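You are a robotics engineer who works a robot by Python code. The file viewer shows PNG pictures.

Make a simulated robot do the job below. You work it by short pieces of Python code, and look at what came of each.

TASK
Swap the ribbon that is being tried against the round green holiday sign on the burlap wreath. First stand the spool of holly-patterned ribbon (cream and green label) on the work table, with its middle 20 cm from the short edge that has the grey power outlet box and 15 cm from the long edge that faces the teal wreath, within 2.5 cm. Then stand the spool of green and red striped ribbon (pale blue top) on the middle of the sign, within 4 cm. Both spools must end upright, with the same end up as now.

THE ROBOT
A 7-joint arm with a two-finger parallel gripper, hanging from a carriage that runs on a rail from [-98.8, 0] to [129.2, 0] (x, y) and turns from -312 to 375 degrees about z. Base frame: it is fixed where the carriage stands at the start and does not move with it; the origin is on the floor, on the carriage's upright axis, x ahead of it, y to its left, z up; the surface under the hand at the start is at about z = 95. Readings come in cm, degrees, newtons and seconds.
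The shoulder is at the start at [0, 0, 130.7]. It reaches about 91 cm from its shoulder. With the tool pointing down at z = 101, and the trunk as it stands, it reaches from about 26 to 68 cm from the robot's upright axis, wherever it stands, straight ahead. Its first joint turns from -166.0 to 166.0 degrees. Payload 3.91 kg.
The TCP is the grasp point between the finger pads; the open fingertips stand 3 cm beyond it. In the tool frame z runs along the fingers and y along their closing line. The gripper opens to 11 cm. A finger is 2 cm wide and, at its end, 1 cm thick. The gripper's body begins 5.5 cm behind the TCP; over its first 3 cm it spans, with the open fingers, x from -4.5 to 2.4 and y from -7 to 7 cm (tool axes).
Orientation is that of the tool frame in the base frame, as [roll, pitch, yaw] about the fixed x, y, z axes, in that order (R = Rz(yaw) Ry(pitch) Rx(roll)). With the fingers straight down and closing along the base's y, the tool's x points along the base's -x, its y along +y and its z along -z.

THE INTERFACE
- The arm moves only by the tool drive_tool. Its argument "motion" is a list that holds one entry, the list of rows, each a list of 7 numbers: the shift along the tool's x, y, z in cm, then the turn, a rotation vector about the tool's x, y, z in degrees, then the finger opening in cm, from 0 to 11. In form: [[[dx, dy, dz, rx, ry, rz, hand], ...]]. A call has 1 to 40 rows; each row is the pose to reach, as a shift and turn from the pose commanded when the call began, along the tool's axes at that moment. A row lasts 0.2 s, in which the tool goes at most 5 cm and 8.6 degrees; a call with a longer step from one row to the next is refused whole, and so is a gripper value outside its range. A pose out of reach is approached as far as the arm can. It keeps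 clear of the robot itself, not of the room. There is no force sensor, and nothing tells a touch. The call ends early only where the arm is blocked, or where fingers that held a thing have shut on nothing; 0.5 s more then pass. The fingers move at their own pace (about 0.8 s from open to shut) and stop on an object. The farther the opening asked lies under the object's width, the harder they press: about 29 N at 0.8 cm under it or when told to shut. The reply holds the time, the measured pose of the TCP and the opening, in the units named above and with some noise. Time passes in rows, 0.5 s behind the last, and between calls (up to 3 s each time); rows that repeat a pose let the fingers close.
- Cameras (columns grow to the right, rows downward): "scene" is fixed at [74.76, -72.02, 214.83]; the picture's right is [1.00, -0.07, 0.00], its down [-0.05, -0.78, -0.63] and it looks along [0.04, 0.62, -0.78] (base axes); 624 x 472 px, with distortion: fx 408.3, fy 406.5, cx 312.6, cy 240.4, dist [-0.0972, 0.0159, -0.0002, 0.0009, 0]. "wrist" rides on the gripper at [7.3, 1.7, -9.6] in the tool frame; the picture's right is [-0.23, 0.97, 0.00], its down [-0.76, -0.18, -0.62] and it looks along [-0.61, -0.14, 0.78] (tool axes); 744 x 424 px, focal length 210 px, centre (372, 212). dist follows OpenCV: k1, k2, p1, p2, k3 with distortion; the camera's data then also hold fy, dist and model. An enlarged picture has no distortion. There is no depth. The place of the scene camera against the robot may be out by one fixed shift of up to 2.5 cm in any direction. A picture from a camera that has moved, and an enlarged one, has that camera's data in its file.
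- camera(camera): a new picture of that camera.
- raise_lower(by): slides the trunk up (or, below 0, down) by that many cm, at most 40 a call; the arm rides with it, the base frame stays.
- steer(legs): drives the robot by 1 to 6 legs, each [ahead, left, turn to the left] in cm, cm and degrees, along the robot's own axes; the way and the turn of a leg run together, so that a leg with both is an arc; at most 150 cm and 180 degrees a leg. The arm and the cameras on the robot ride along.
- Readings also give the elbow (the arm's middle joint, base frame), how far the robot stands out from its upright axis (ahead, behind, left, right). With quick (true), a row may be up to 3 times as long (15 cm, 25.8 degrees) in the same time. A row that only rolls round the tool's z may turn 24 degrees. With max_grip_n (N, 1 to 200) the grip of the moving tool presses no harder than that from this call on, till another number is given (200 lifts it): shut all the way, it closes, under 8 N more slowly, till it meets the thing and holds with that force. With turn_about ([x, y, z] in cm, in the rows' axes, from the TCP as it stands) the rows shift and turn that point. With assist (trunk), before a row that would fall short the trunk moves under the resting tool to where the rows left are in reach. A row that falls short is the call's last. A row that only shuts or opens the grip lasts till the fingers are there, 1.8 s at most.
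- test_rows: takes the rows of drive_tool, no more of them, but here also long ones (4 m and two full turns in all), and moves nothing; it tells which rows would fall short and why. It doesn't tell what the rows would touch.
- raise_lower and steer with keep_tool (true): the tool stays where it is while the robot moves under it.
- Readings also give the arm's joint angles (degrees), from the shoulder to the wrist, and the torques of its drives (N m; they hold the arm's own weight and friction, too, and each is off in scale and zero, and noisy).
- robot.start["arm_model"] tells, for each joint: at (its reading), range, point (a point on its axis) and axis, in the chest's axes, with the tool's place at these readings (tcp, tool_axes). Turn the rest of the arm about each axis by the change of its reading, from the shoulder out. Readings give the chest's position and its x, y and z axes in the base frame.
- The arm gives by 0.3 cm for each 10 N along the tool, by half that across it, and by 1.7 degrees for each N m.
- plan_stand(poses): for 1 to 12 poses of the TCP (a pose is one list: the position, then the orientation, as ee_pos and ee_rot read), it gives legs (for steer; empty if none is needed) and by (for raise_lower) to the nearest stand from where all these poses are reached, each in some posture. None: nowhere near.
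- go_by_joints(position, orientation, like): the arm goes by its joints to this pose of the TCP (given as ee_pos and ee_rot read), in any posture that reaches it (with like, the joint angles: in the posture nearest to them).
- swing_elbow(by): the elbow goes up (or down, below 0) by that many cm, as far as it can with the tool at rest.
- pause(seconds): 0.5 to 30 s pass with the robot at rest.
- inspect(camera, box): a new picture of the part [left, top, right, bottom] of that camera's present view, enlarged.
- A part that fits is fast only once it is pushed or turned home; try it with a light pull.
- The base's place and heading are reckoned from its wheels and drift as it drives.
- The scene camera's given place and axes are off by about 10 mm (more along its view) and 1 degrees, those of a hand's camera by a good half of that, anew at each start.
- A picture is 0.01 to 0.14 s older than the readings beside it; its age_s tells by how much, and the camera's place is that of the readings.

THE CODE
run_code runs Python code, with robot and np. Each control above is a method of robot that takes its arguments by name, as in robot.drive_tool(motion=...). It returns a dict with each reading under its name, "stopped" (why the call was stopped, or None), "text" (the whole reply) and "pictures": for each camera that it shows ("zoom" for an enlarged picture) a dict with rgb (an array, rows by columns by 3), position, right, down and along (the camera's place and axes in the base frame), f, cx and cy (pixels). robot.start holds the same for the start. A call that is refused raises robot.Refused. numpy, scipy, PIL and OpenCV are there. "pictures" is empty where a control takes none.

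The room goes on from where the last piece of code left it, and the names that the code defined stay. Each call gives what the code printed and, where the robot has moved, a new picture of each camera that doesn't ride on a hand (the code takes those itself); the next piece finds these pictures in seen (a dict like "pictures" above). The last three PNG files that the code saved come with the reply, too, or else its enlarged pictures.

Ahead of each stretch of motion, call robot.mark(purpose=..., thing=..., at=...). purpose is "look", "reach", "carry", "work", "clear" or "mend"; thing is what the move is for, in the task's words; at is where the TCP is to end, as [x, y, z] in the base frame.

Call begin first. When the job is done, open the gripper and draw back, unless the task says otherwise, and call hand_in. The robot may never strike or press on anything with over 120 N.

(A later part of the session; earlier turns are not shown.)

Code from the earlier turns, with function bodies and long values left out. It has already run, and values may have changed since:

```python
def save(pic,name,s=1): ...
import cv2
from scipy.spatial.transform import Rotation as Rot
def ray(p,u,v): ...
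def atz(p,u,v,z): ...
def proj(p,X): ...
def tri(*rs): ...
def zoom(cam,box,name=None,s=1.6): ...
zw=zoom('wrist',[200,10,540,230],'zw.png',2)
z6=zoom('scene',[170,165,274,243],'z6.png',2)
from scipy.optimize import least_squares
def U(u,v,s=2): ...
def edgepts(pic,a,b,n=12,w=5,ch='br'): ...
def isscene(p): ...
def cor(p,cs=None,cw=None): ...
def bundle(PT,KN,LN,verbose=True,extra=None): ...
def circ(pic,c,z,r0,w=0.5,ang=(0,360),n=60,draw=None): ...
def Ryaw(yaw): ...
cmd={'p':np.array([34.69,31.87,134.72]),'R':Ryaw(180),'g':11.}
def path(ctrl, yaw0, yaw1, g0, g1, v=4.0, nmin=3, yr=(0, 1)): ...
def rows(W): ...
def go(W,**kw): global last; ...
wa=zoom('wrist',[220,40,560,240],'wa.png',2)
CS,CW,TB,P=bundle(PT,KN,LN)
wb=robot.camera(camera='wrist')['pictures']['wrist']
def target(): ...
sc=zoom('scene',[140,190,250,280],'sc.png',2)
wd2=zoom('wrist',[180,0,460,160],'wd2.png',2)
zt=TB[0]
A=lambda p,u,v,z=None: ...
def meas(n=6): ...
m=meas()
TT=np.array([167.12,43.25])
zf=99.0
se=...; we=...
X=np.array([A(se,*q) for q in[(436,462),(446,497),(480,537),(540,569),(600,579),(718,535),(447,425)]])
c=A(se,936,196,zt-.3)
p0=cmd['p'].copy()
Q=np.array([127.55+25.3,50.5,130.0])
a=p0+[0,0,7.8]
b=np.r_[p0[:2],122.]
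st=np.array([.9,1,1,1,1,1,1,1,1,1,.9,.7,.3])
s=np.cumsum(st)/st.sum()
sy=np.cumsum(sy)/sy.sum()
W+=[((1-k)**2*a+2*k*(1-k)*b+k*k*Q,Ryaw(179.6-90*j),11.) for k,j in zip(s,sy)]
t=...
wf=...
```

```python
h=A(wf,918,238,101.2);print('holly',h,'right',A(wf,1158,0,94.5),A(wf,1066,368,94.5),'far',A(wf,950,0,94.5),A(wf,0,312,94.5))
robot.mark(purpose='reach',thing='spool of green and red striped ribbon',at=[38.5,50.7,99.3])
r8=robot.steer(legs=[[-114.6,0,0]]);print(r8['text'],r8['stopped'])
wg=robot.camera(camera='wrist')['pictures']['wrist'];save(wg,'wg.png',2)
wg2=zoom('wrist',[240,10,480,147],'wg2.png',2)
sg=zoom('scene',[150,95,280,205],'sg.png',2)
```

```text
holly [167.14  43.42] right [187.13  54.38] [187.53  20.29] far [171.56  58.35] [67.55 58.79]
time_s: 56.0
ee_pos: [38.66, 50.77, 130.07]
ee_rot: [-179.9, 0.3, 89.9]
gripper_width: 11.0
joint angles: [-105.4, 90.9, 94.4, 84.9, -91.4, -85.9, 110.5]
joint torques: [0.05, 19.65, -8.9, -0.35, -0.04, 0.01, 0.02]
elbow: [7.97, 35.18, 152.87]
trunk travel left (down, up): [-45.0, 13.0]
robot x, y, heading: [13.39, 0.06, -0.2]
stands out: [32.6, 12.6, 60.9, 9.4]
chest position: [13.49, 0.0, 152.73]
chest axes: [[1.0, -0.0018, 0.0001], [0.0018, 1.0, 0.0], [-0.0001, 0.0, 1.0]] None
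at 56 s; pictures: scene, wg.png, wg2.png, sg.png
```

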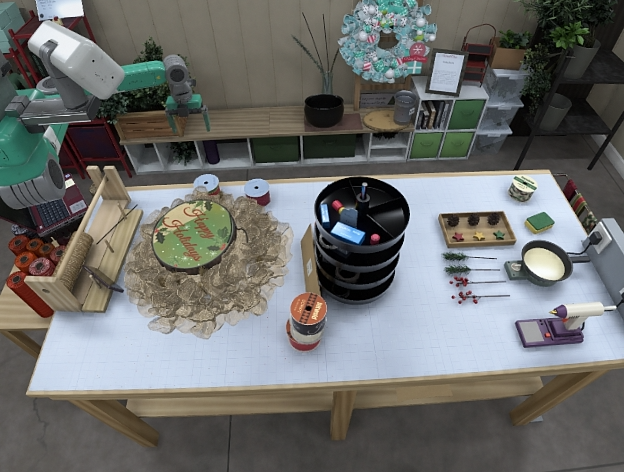

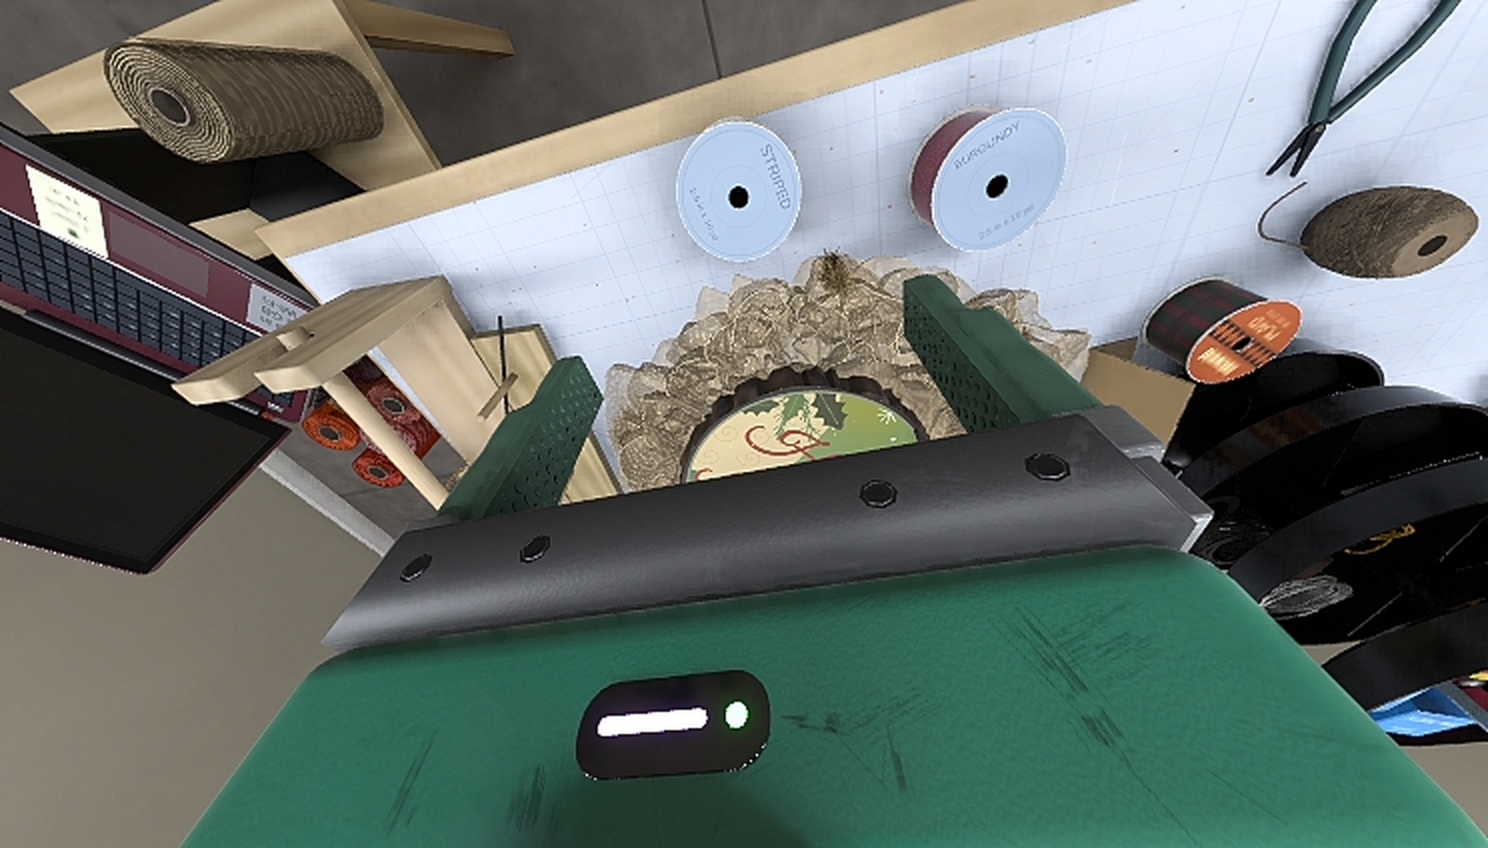

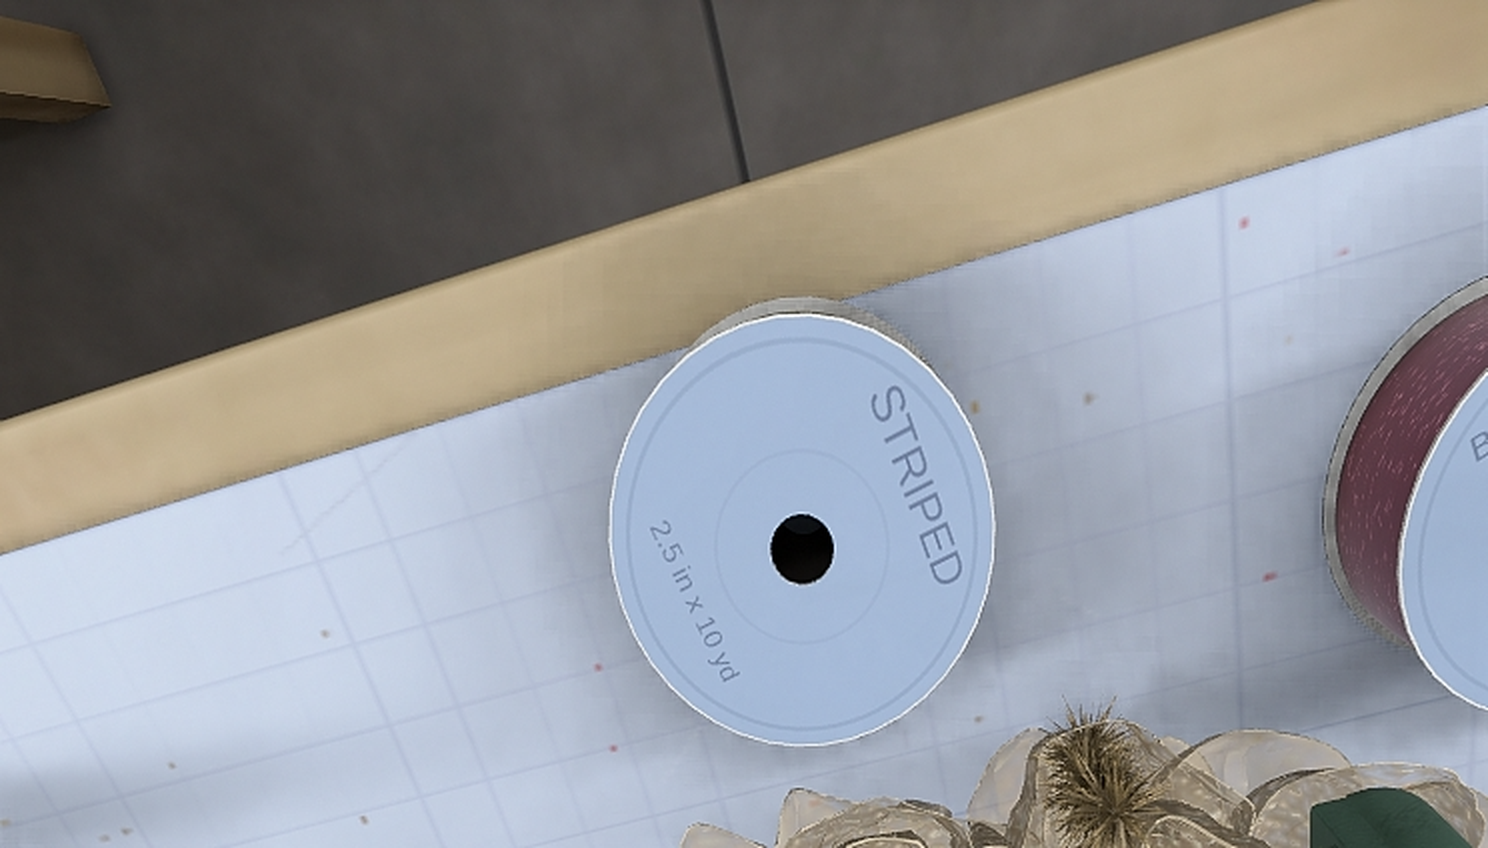

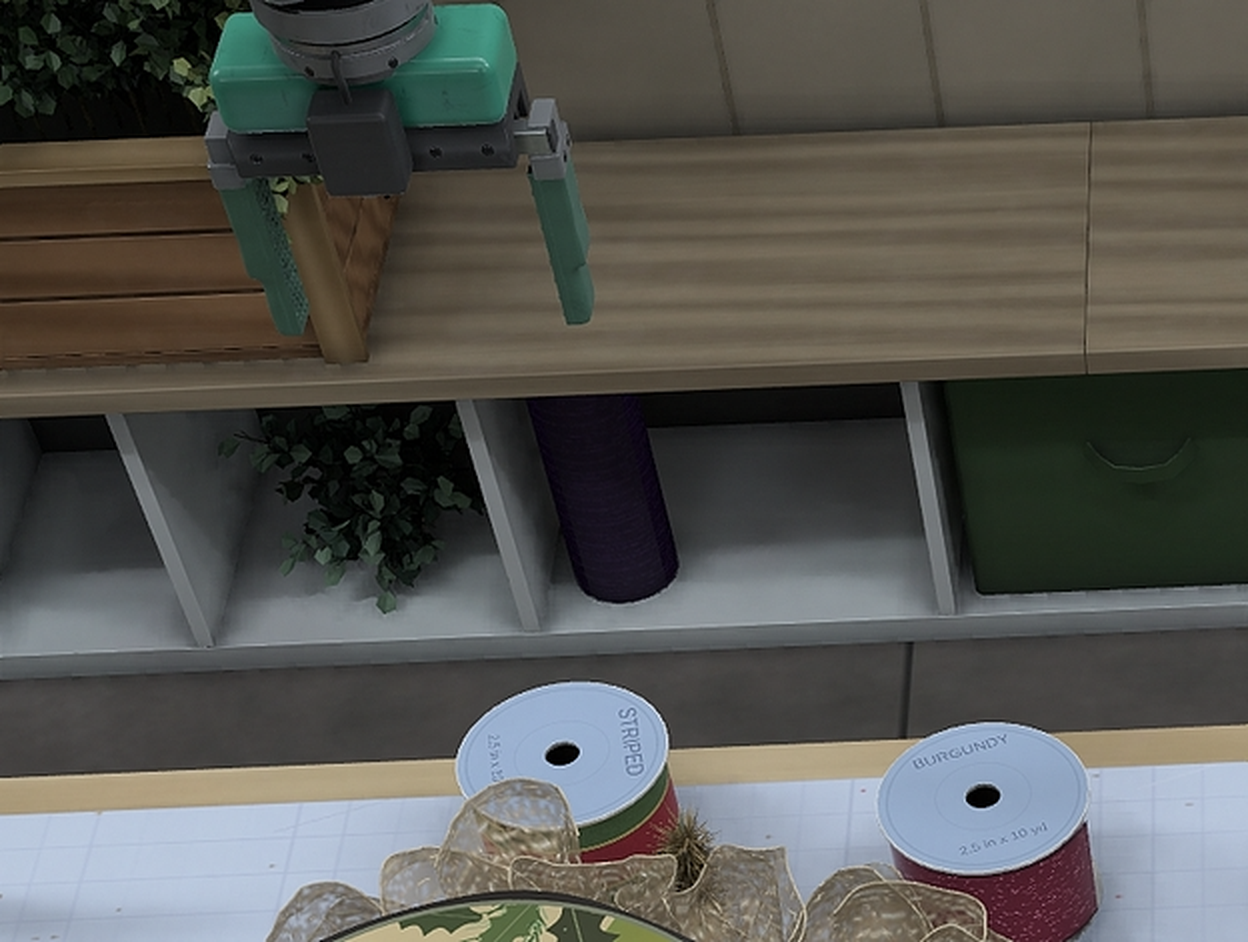

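```python
cs_,e_=circ(wg2,A(wg2,802,549,101.6),101.6,5.1);print('striped',A(wg2,802,549,101.6),cs_,e_,'burg',A(wg,996,186,101.6),P['burg'],'dot',A(wg2,1244,223,94.8),P['t_r1'])
X=np.array([A(sc,*q,107.8) for q in[(181,530),(222,380),(400,198),(560,126),(700,111),(850,138),(960,218),(1030,370),(1008,505),(880,685),(700,788),(520,814),(330,768),(215,660)]])
s=least_squares(lambda x:np.linalg.norm(X-x[:2],axis=1)-x[2],[38,19,14]);print('sign',s.x,s.fun, cv2.fitEllipse(X.astype(np.float32)))
SG=np.array(cv2.fitEllipse(X.astype(np.float32))[0])
print('tips',A(sg,292,335,127.05),A(sg,579,323,127.05))
cmd.update(p=np.array([38.66,50.75,130.03]),R=Ryaw(89.9))
S=cs_[:2].copy()
if np.linalg.norm(S-[38.5,50.7])<1.5:
    robot.mark(purpose='reach',thing='spool of green and red striped ribbon',at=[float(S[0]),float(S[1]),99.3])
    W=path([cmd['p'],[*S,118],[*S,106.6]],89.9,89.9,11,11,v=4.4)
    r9=go(W)
    wh=zoom('wrist',[200,50,540,250],'wh.png',2)
    sh=zoom('scene',[155,135,259,213],'sh.png',2)
    print(circ(wh,S,101.6,5.1,w=.7,ang=(0,180)))
```

```text
striped [38.41 50.61] [38.4  50.6   5.11] 0.007360115602614403 burg [58.83 46.39] [ 58.99  46.38 101.51] dot [51.8 54.2] [51.85 54.25 94.72]
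sign [38.81 19.66 14.53] [-0.55 -0.59 -0.04  0.56  0.56  0.39 -0.29 -0.64 -0.64  0.07  0.61  0.57
  0.24 -0.23] ((38.808876037597656, 19.62497329711914), (27.707759857177734, 30.28837013244629), 0.5840116739273071)
tips [32.72 49.75] [44.84 49.73]
time_s: 57.9
ee_pos: [38.16, 50.58, 106.53]
ee_rot: [-179.8, 0.4, 89.9]
gripper_width: 11.0
joint angles: [-100.0, 71.6, 106.9, 69.1, -78.0, -68.6, 115.9]
joint torques: [-0.75, 19.7, -7.55, 1.46, -0.05, 0.2, -0.07]
elbow: [11.21, 33.39, 140.99]
joints allow a turn about the tool's z of: [50.0, -300.0]
trunk travel left (down, up): [-45.0, 13.0]
robot x, y, heading: [13.37, 0.06, -0.2]
stands out: [32.6, 10.0, 60.7, 9.4]
chest position: [13.46, -0.01, 152.76]
chest axes: [[1.0, -0.0018, 0.0], [0.0018, 1.0, -0.0001], [0.0, 0.0001, 1.0]] 
stopped: None
(array([38.51, 50.59,  5.09]), np.float64(0.006909106491391093))
at 58 s; pictures: scene, wh.png, sh.png
```

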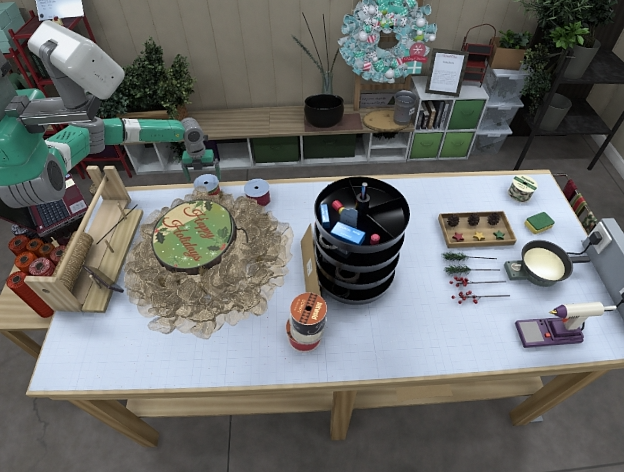

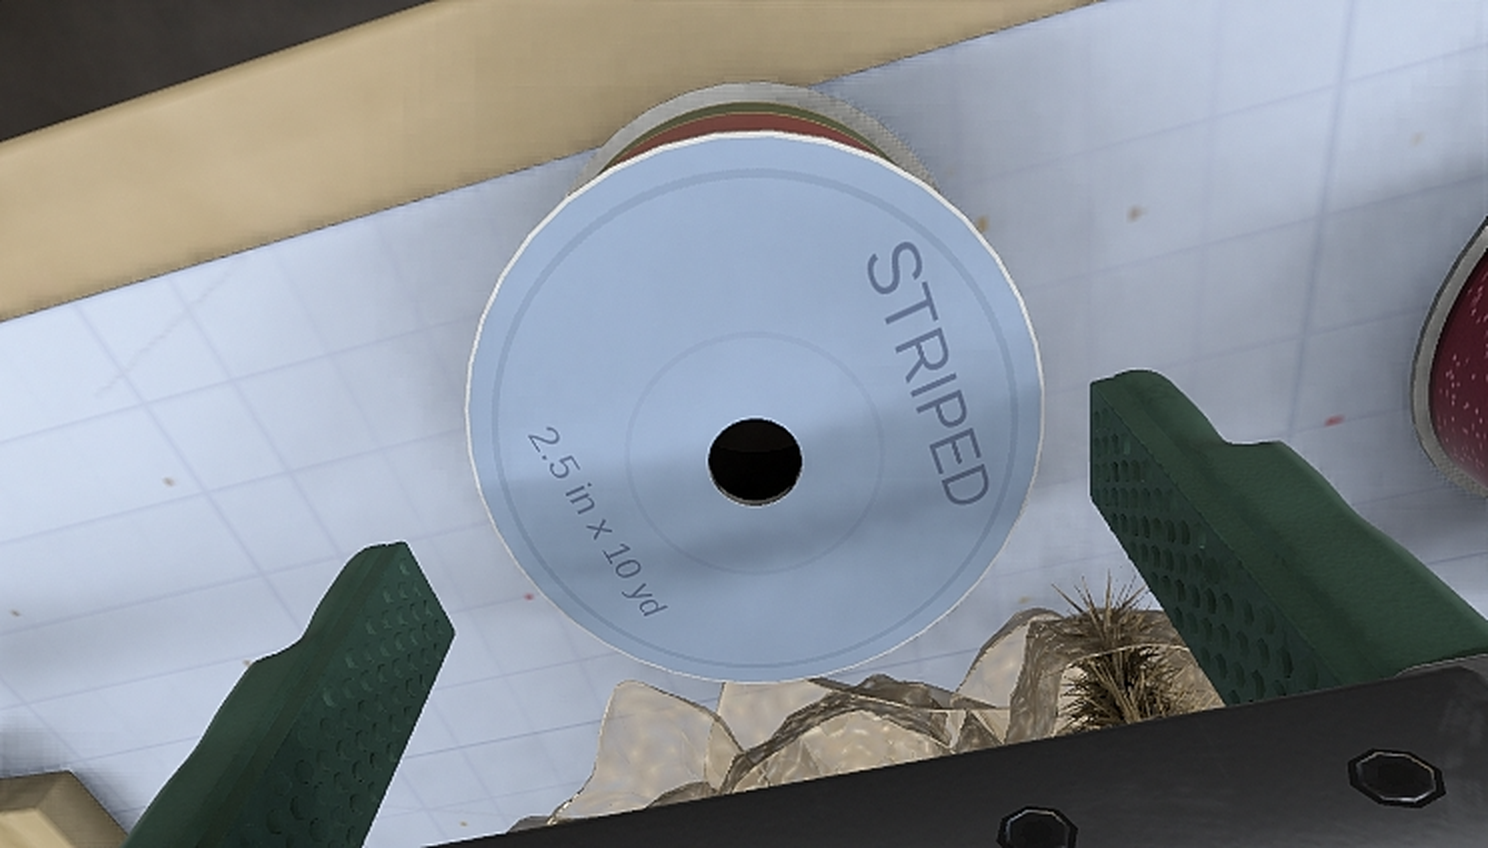

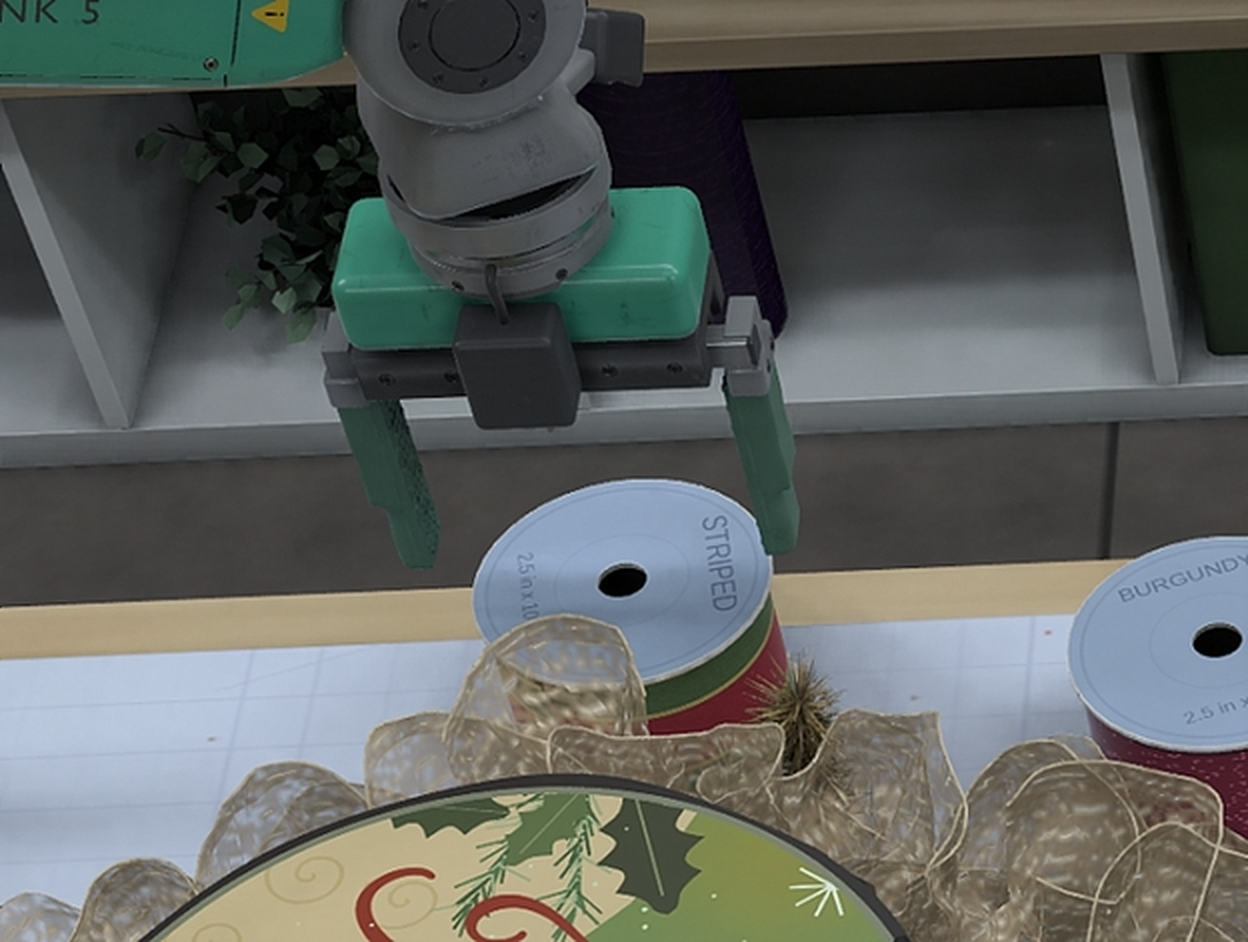

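```python
ztip=106.53-3
tw=np.array([A(wh,*q,ztip) for q in[(404,541),(455,632),(1091,382),(1091,498)]]);print(tw,tw.mean(0),A(wh,755,461,101.6))
ts=np.array([A(sh,419,568,ztip),A(sh,779,555,ztip)]);print(ts,ts.mean(0),A(sh,622,580,101.6))
print(wh['position'],wh['along'])
# wreath loop nearest to the hand's body
print('loop',tri(ray(cor(z6),*U(385,256)),ray(cor(zw),*U(1043,360))))
print('tuft',tri(ray(cor(z6),*U(615,345)),ray(cor(zw),*U(985,487)),ray(cor(wa),*U(1262,205))))
```

```text
[[32.68 51.49]
 [32.68 49.57]
 [43.86 51.45]
 [43.84 49.51]] [38.27 50.51] [38.51 50.59]
[[32.18 49.58]
 [44.34 49.4 ]] [38.26 49.49] [38.49 50.61]
[ 40.03  57.9  116.16] [-0.15 -0.61 -0.78]
loop (array([ 38.53,  44.21, 106.16]), [0.09, 0.09])
tuft (array([ 45.24,  42.36, 103.07]), [0.34, 0.48, 0.14])
at 58 s; pictures: none, as the robot has not moved
```

```python
cmd.update(p=np.array([38.27,50.52,106.53]),R=Rot.from_euler('xyz',[-179.87,0.3,89.9],degrees=True))
S=np.array([38.5,50.6])
robot.mark(purpose='reach',thing='spool of green and red striped ribbon',at=[38.5,50.6,99.3])
W=path([cmd['p'],[*S,106.2],[*S,105.5],[*S,99.3]],89.9,89.9,11,11,v=2.0)
W+=[W[-1],(W[-1][0],W[-1][1],8.8)]
r10=go(W,max_grip_n=20)
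wi=robot.camera(camera='wrist')['pictures']['wrist'];save(wi,'wi.png',2)
si=zoom('scene',[155,135,259,213],'si.png',2)
```

```text
time_s: 60.1
ee_pos: [38.55, 50.54, 99.32]
ee_rot: [-179.8, -0.3, 90.0]
gripper_width: 10.09
joint angles: [-94.3, 65.1, 108.1, 56.1, -77.0, -62.0, 120.7]
joint torques: [0.26, 20.07, -6.45, 0.76, 0.01, 0.07, 0.04]
elbow: [14.7, 32.09, 136.54]
joints allow a turn about the tool's z of: [50.0, -300.0]
trunk travel left (down, up): [-45.0, 13.0]
robot x, y, heading: [13.37, 0.06, -0.2]
stands out: [32.6, 9.4, 60.7, 9.4]
chest position: [13.46, 0.0, 152.71]
chest axes: [[1.0, -0.0018, 0.0], [0.0018, 1.0, 0.0], [0.0, 0.0, 1.0]] 
stopped: None
at 60 s; pictures: scene, wi.png, si.png
```

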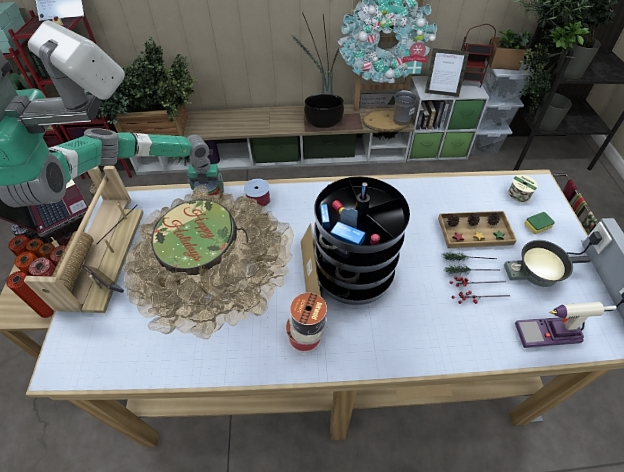

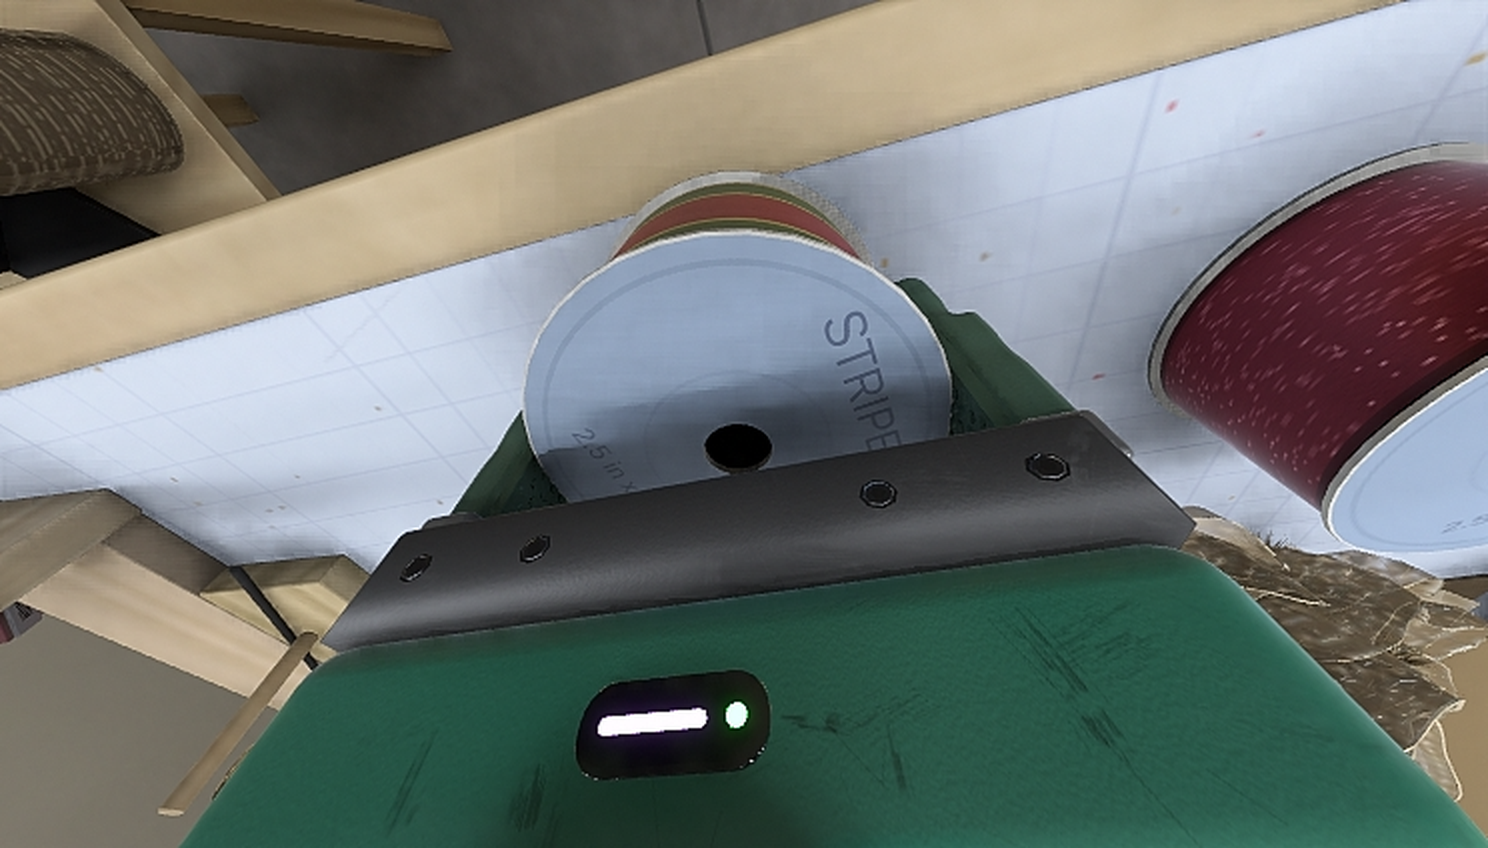

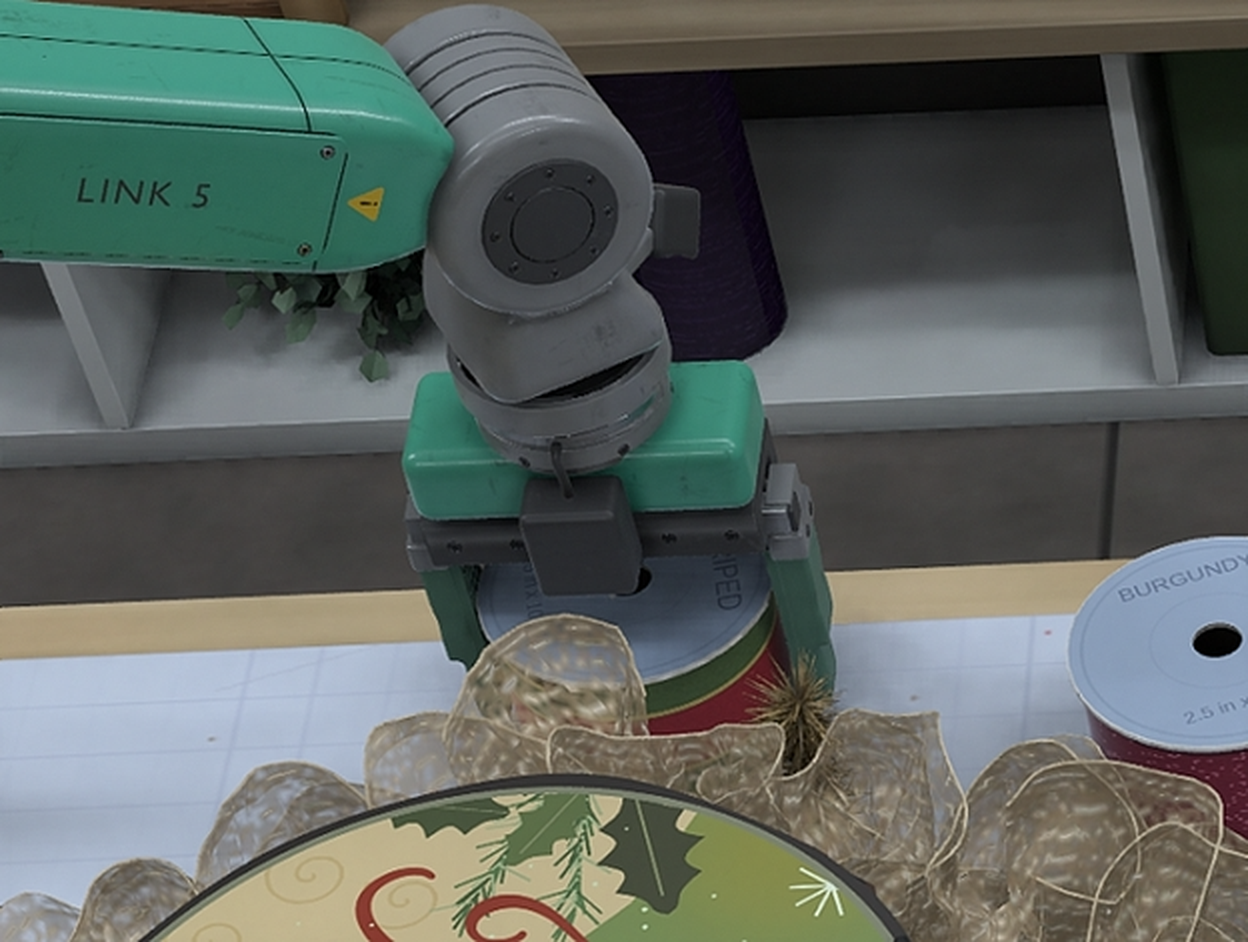

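```python
from scipy.optimize import brentq
def foot(p,hole,rim,ztop,r):
    c=A(p,*hole,ztop);return brentq(lambda z:np.linalg.norm(A(p,*rim,z)-c)-r,ztop-9,ztop-4)
try: print('foot z striped',foot(wi,(738,447),(735,171),101.6,5.1),'holly on sign',foot(wb,(739,444),(735,178),114.14,5.0))
except Exception as e: print(e)
from scipy.interpolate import interp1d
p0=cmd['p'].copy();G=np.array([38.8,19.65,112.25])
def bez(C,n=60):
    from math import comb
    C=np.array(C,float);m=len(C)-1;t=np.linspace(0,1,n)
    return sum(comb(m,i)*((1-t)**(m-i)*t**i)[:,None]*C[i] for i in range(m+1))
a=np.array([p0[0],p0[1]+.3,111.5])
B=np.vstack([bez([p0,a]),bez([a,[a[0],a[1],118.5],[38.6,43,118.5]])[1:],bez([[38.6,43,118.5],[38.75,26,118.]])[1:],bez([[38.75,26,118.],[G[0],G[1],117.8],[G[0],G[1],114]])[1:],bez([[G[0],G[1],114],G])[1:]])
L=np.r_[0,np.cumsum(np.linalg.norm(np.diff(B,axis=0),axis=1))]
st=np.array([.7,1.8,2.8,3.3,3.3,3.3,3.3,3.5,3.8,3.8,3.8,3.8,3.5,3,2.5,2,1.5,1,.6,.35,.15]);s=np.cumsum(st)/st.sum()*L[-1];print(L[-1],st.sum())
W=[(interp1d(L,B,axis=0)(min(k,L[-1])),cmd['R'],8.8) for k in s]
t=robot.test_rows(motion=[rows(W)])['text'];print(t)
if 'every row' in t:
    robot.mark(purpose='carry',thing='spool of green and red striped ribbon',at=[float(x) for x in G])
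    r11=go(W)
    wj=robot.camera(camera='wrist')['pictures']['wrist'];save(wj,'wj.png',2)
    sj=zoom('scene',[140,190,250,280],'sj.png',2)
```

```text
foot z striped 95.59655703850439 holly on sign 108.098051679995
51.472140565751864 51.8
every row is in reach
time_s: 64.6
ee_pos: [38.83, 19.74, 112.23]
ee_rot: [-179.8, -0.1, 89.9]
gripper_width: 10.09
joint angles: [-104.6, 73.8, 118.1, 127.3, -59.6, -79.1, 60.2]
joint torques: [0.33, 12.44, -7.0, 3.74, -0.19, -0.03, 0.12]
elbow: [8.35, 33.33, 141.1]
joints allow a turn about the tool's z of: [130.0, -260.0]
trunk travel left (down, up): [-45.0, 13.0]
robot x, y, heading: [13.37, 0.06, -0.2]
stands out: [32.6, 13.1, 41.5, 9.4]
chest position: [13.44, 0.09, 152.84]
chest axes: [[1.0, -0.0018, 0.0], [0.0018, 1.0, 0.0], [0.0, 0.0, 1.0]] 
stopped: None
at 65 s; pictures: scene, wj.png, sj.png
```

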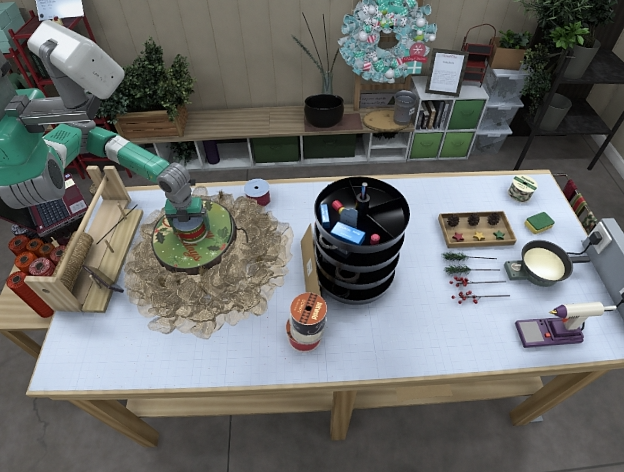

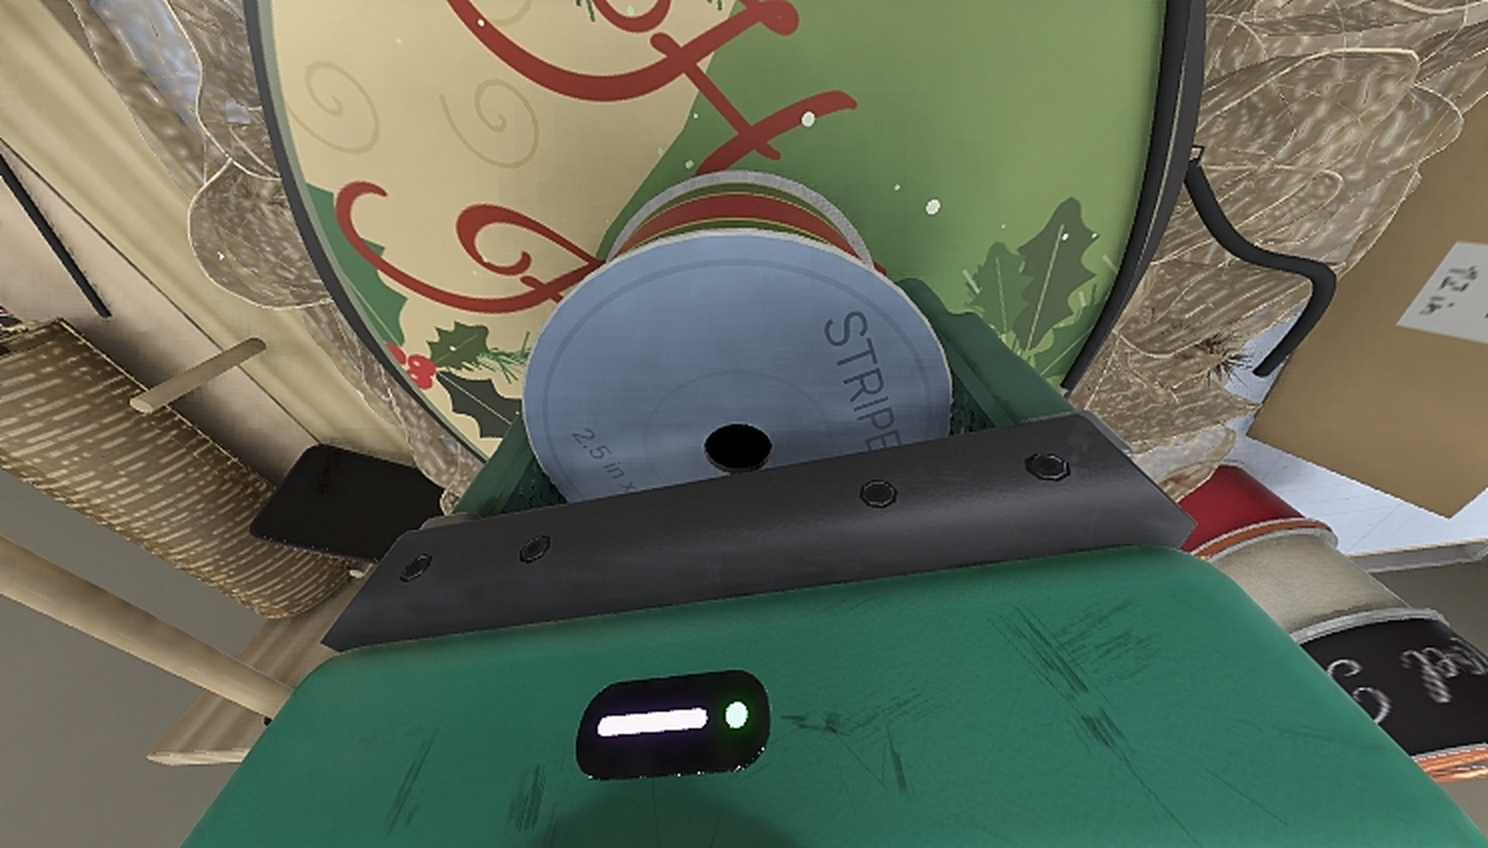

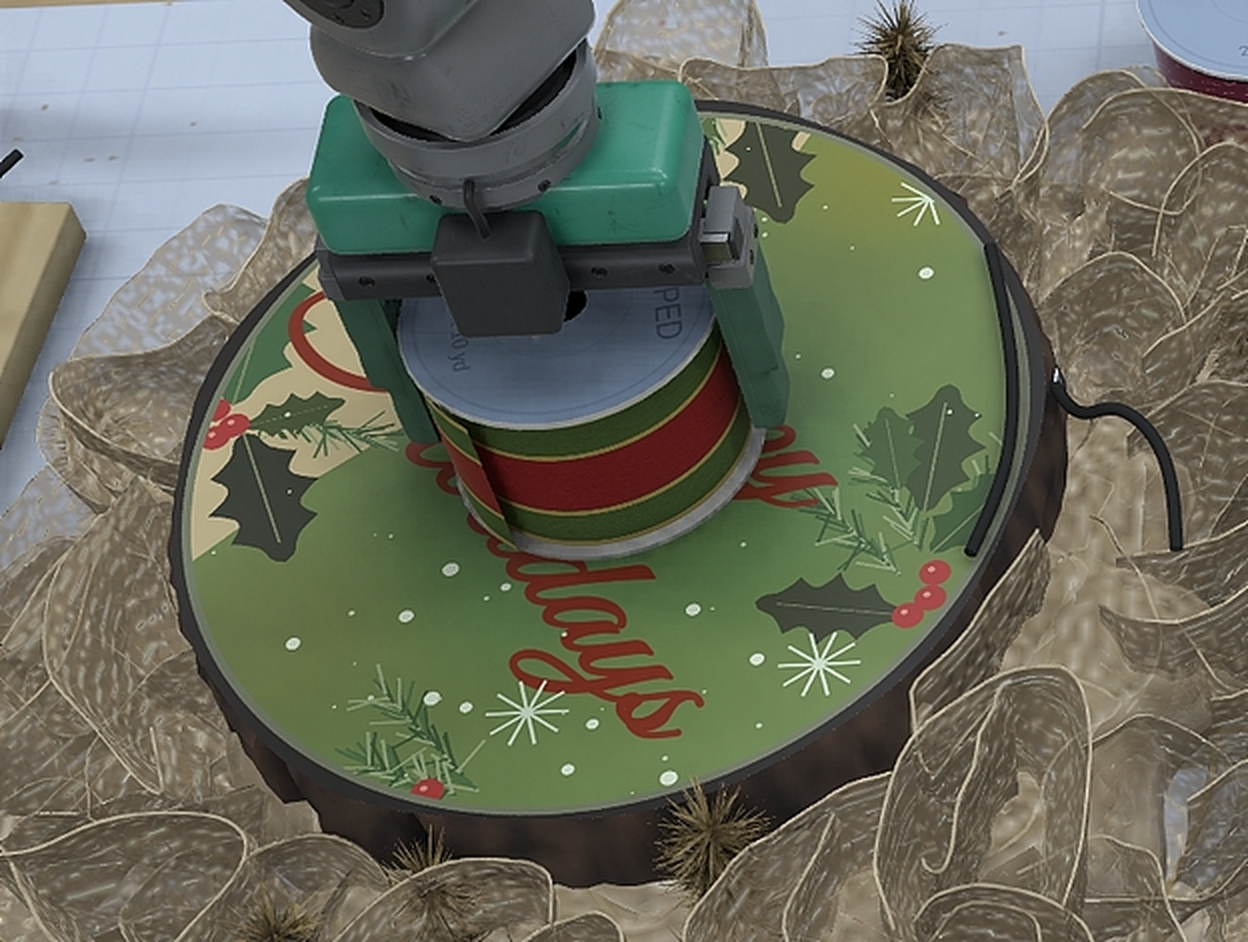

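```python
def planez(p,a,ref):
    ref=np.array(ref);d0=np.linalg.norm(ref-ref.mean(0))
    f=lambda z:np.linalg.norm((X:=np.array([A(p,*q,z) for q in a]))-X.mean(0))-d0
    return brentq(f,p['position'][2]-20,p['position'][2]-8)
zsg=planez(wj,[(933,207),(808,119),(481,22),(452,346),(1065,237)],[A(sc,*q,107.76) for q in[(827,373),(735,307),(524,232),(287,414),(949,411)]])
ztb=planez(wi,[(1171,106),(1098,377),(984,257),(377,408)],[A(wg2,*q,94.8) for q in[(1244,223),(1269,577),(1089,399),(325,633)]])
print(zsg,wj['position'][2]-zsg,ztb,wi['position'][2]-ztb)
X=np.array([A(sj,*q,107.76) for q in[(470,508),(520,550),(590,560),(660,546),(720,511),(762,445)]])
s=least_squares(lambda x:np.linalg.norm(X-x[:2],axis=1)-5.1,[38,19]);print(s.x,s.fun,SG)
```

```text
107.71623201429243 14.153767985707574 94.76584792299658 14.124152077003416
[38.81 19.65] [-0.04  0.02 -0.02  0.01  0.03 -0.05] [38.81 19.62]
at 65 s; pictures: none, as the robot has not moved
```

```python
p0=cmd['p'].copy()
W=[(p0+[0,0,d],cmd['R'],11.) for d in(0,.7,2.4,4.8,7.8,11.3,14.6,17,18)]
t=robot.test_rows(motion=[rows(W)])['text'];print(t)
if 'every row' in t:
    robot.mark(purpose='clear',thing='spool of green and red striped ribbon',at=[float(x) for x in W[-1][0]])
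    r12=go(W)
    wk=robot.camera(camera='wrist')['pictures']['wrist'];save(wk,'wk.png',2)
    sk=zoom('scene',[140,190,250,280],'sk.png',2)
    sl=zoom('scene',[470,155,574,233],'sl.png',2)
    c1=circ(sk,SG,114.55,5.1,w=.8);print('striped',c1,c1[0][:2]-SG)
    c2=circ(sl,[167.45,42.67],101.15,5.0,w=.6);print('holly',c2,A(sl,936,196,zt-.3)-c2[0][:2])
```

```text
every row is in reach
time_s: 67.0
ee_pos: [38.84, 19.47, 130.29]
ee_rot: [-179.8, -0.1, 89.9]
gripper_width: 11.01
joint angles: [-105.0, 85.8, 92.1, 138.1, -85.6, -91.9, 56.9]
joint torques: [-0.07, 12.76, -6.91, 0.13, -0.13, 0.02, -0.04]
elbow: [8.07, 35.5, 150.05]
joints allow a turn about the tool's z of: [110.0, -230.0]
trunk travel left (down, up): [-45.0, 13.0]
robot x, y, heading: [13.37, 0.06, -0.2]
stands out: [32.6, 12.6, 42.5, 9.4]
chest position: [13.44, 0.09, 152.83]
chest axes: [[1.0, -0.0018, 0.0], [0.0018, 1.0, 0.0], [0.0, 0.0, 1.0]] 
stopped: None
striped (array([38.83, 19.56,  5.14]), np.float64(0.025949111655154233)) [ 0.02 -0.07]
holly (array([167.38,  42.79,   5.1 ]), np.float64(0.04358409374247163)) [20.19 14.79]
at 67 s; pictures: scene, wk.png, sk.png, sl.png
```

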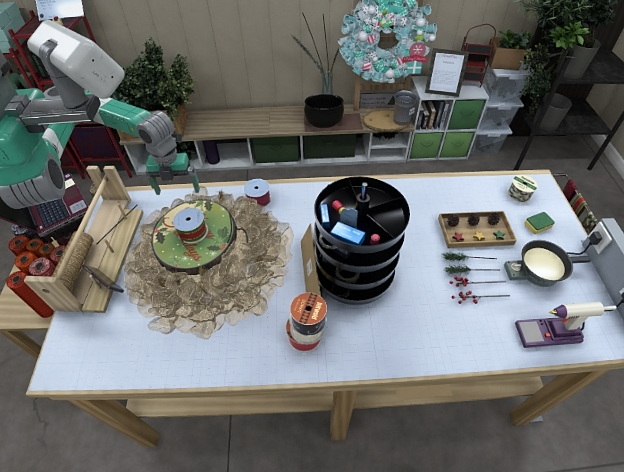

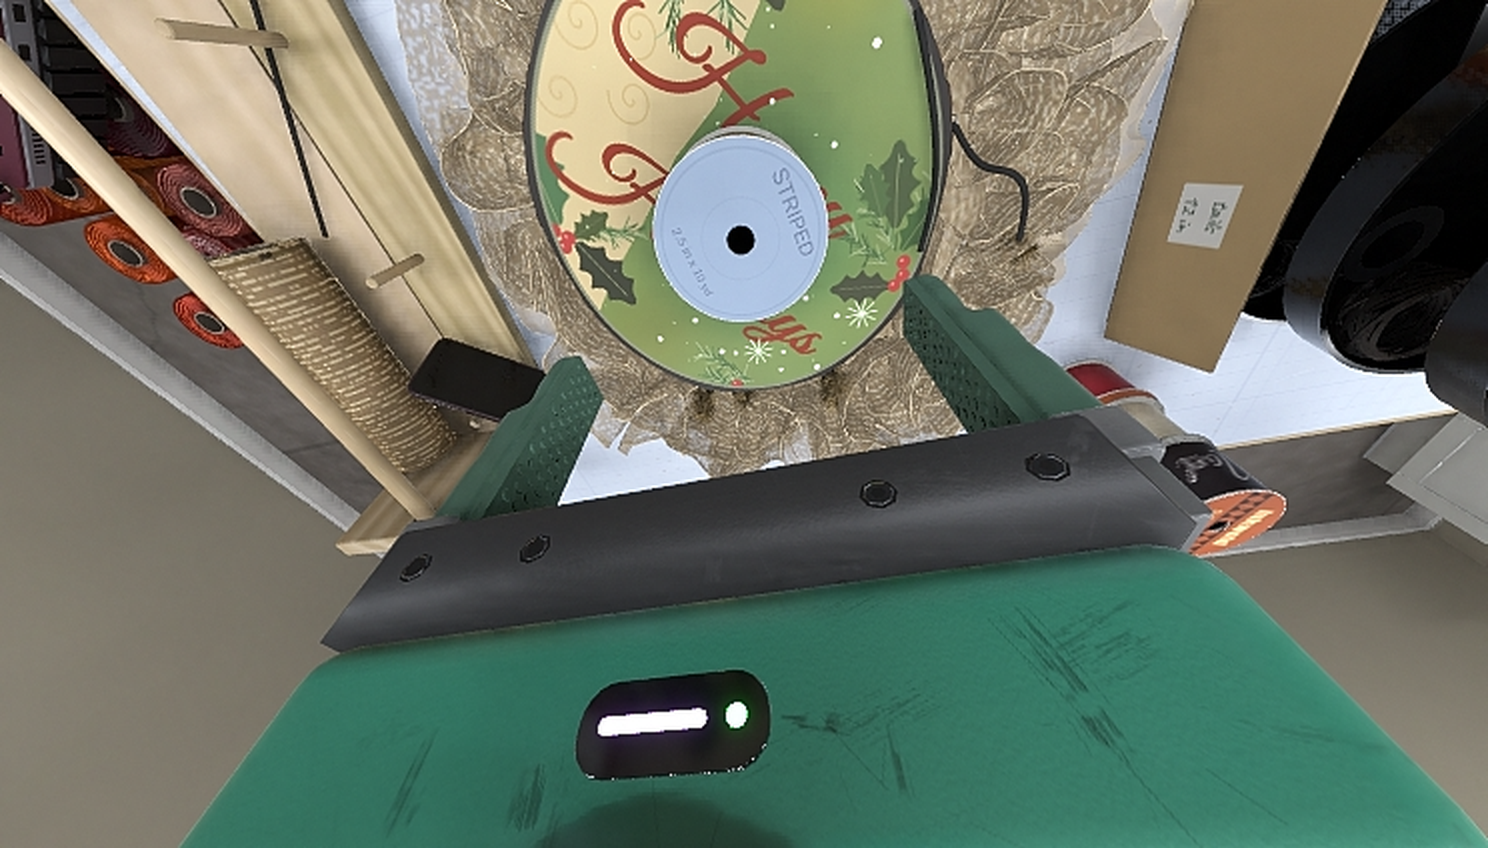

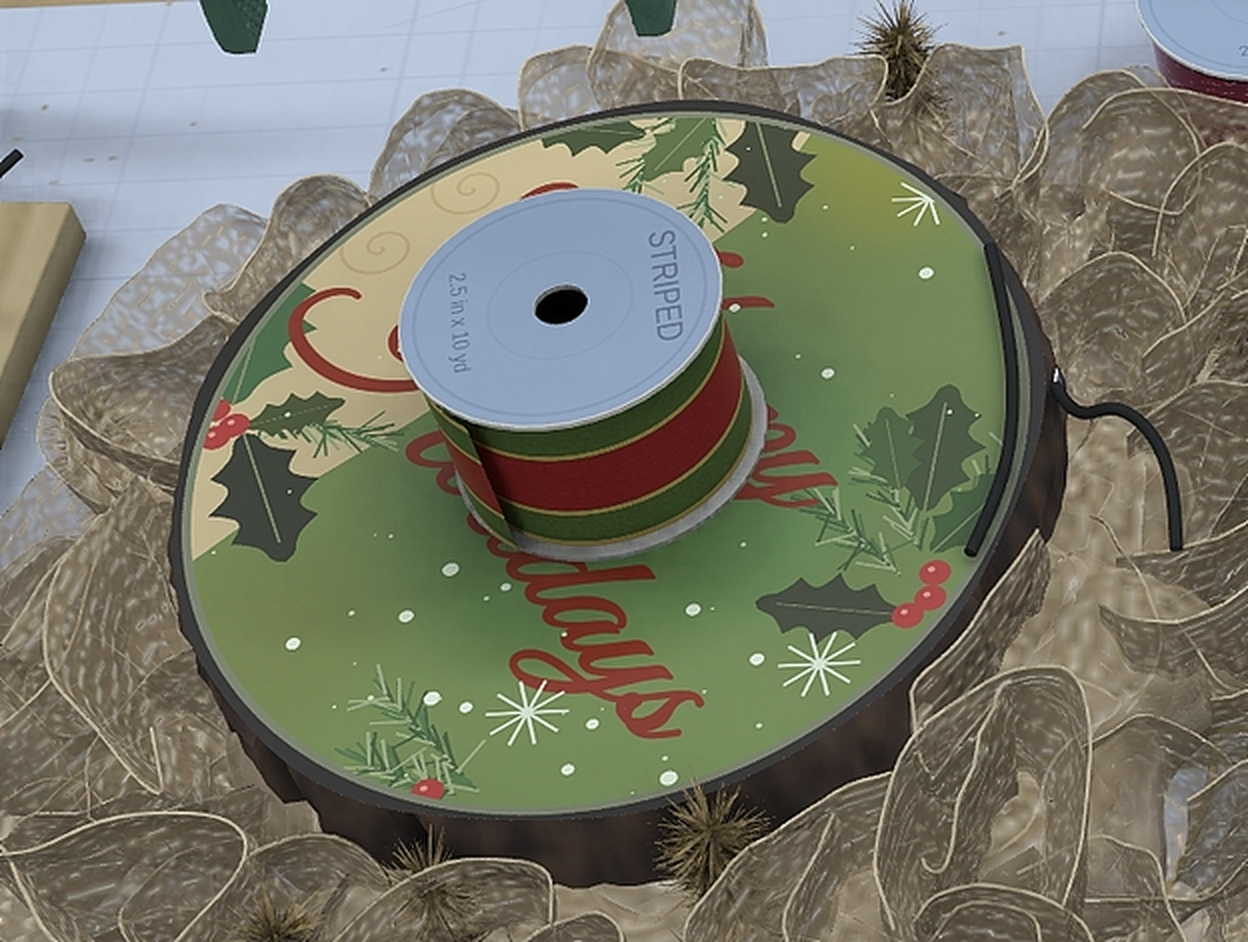

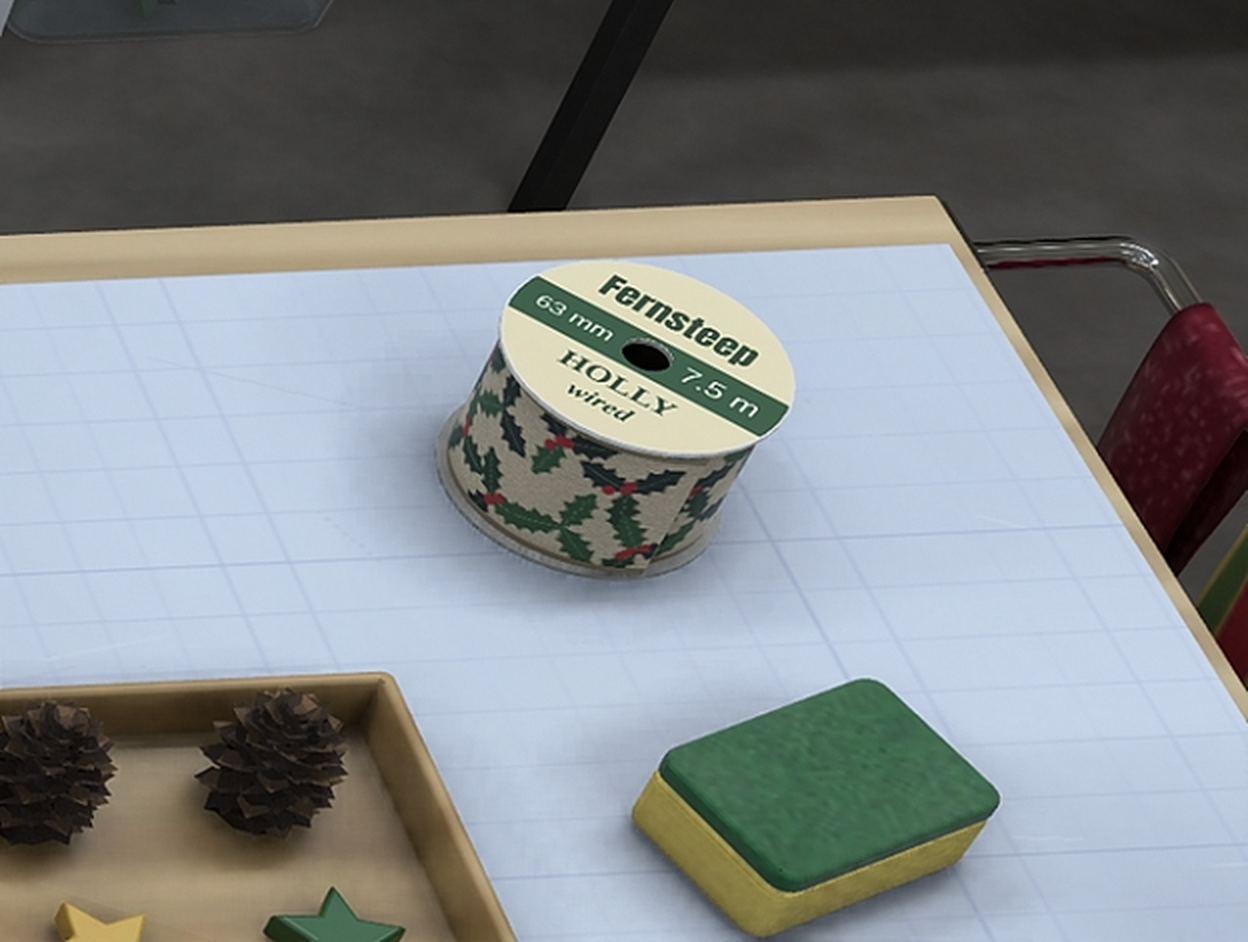

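Request:
hand_in()

```text
Handed in.
```

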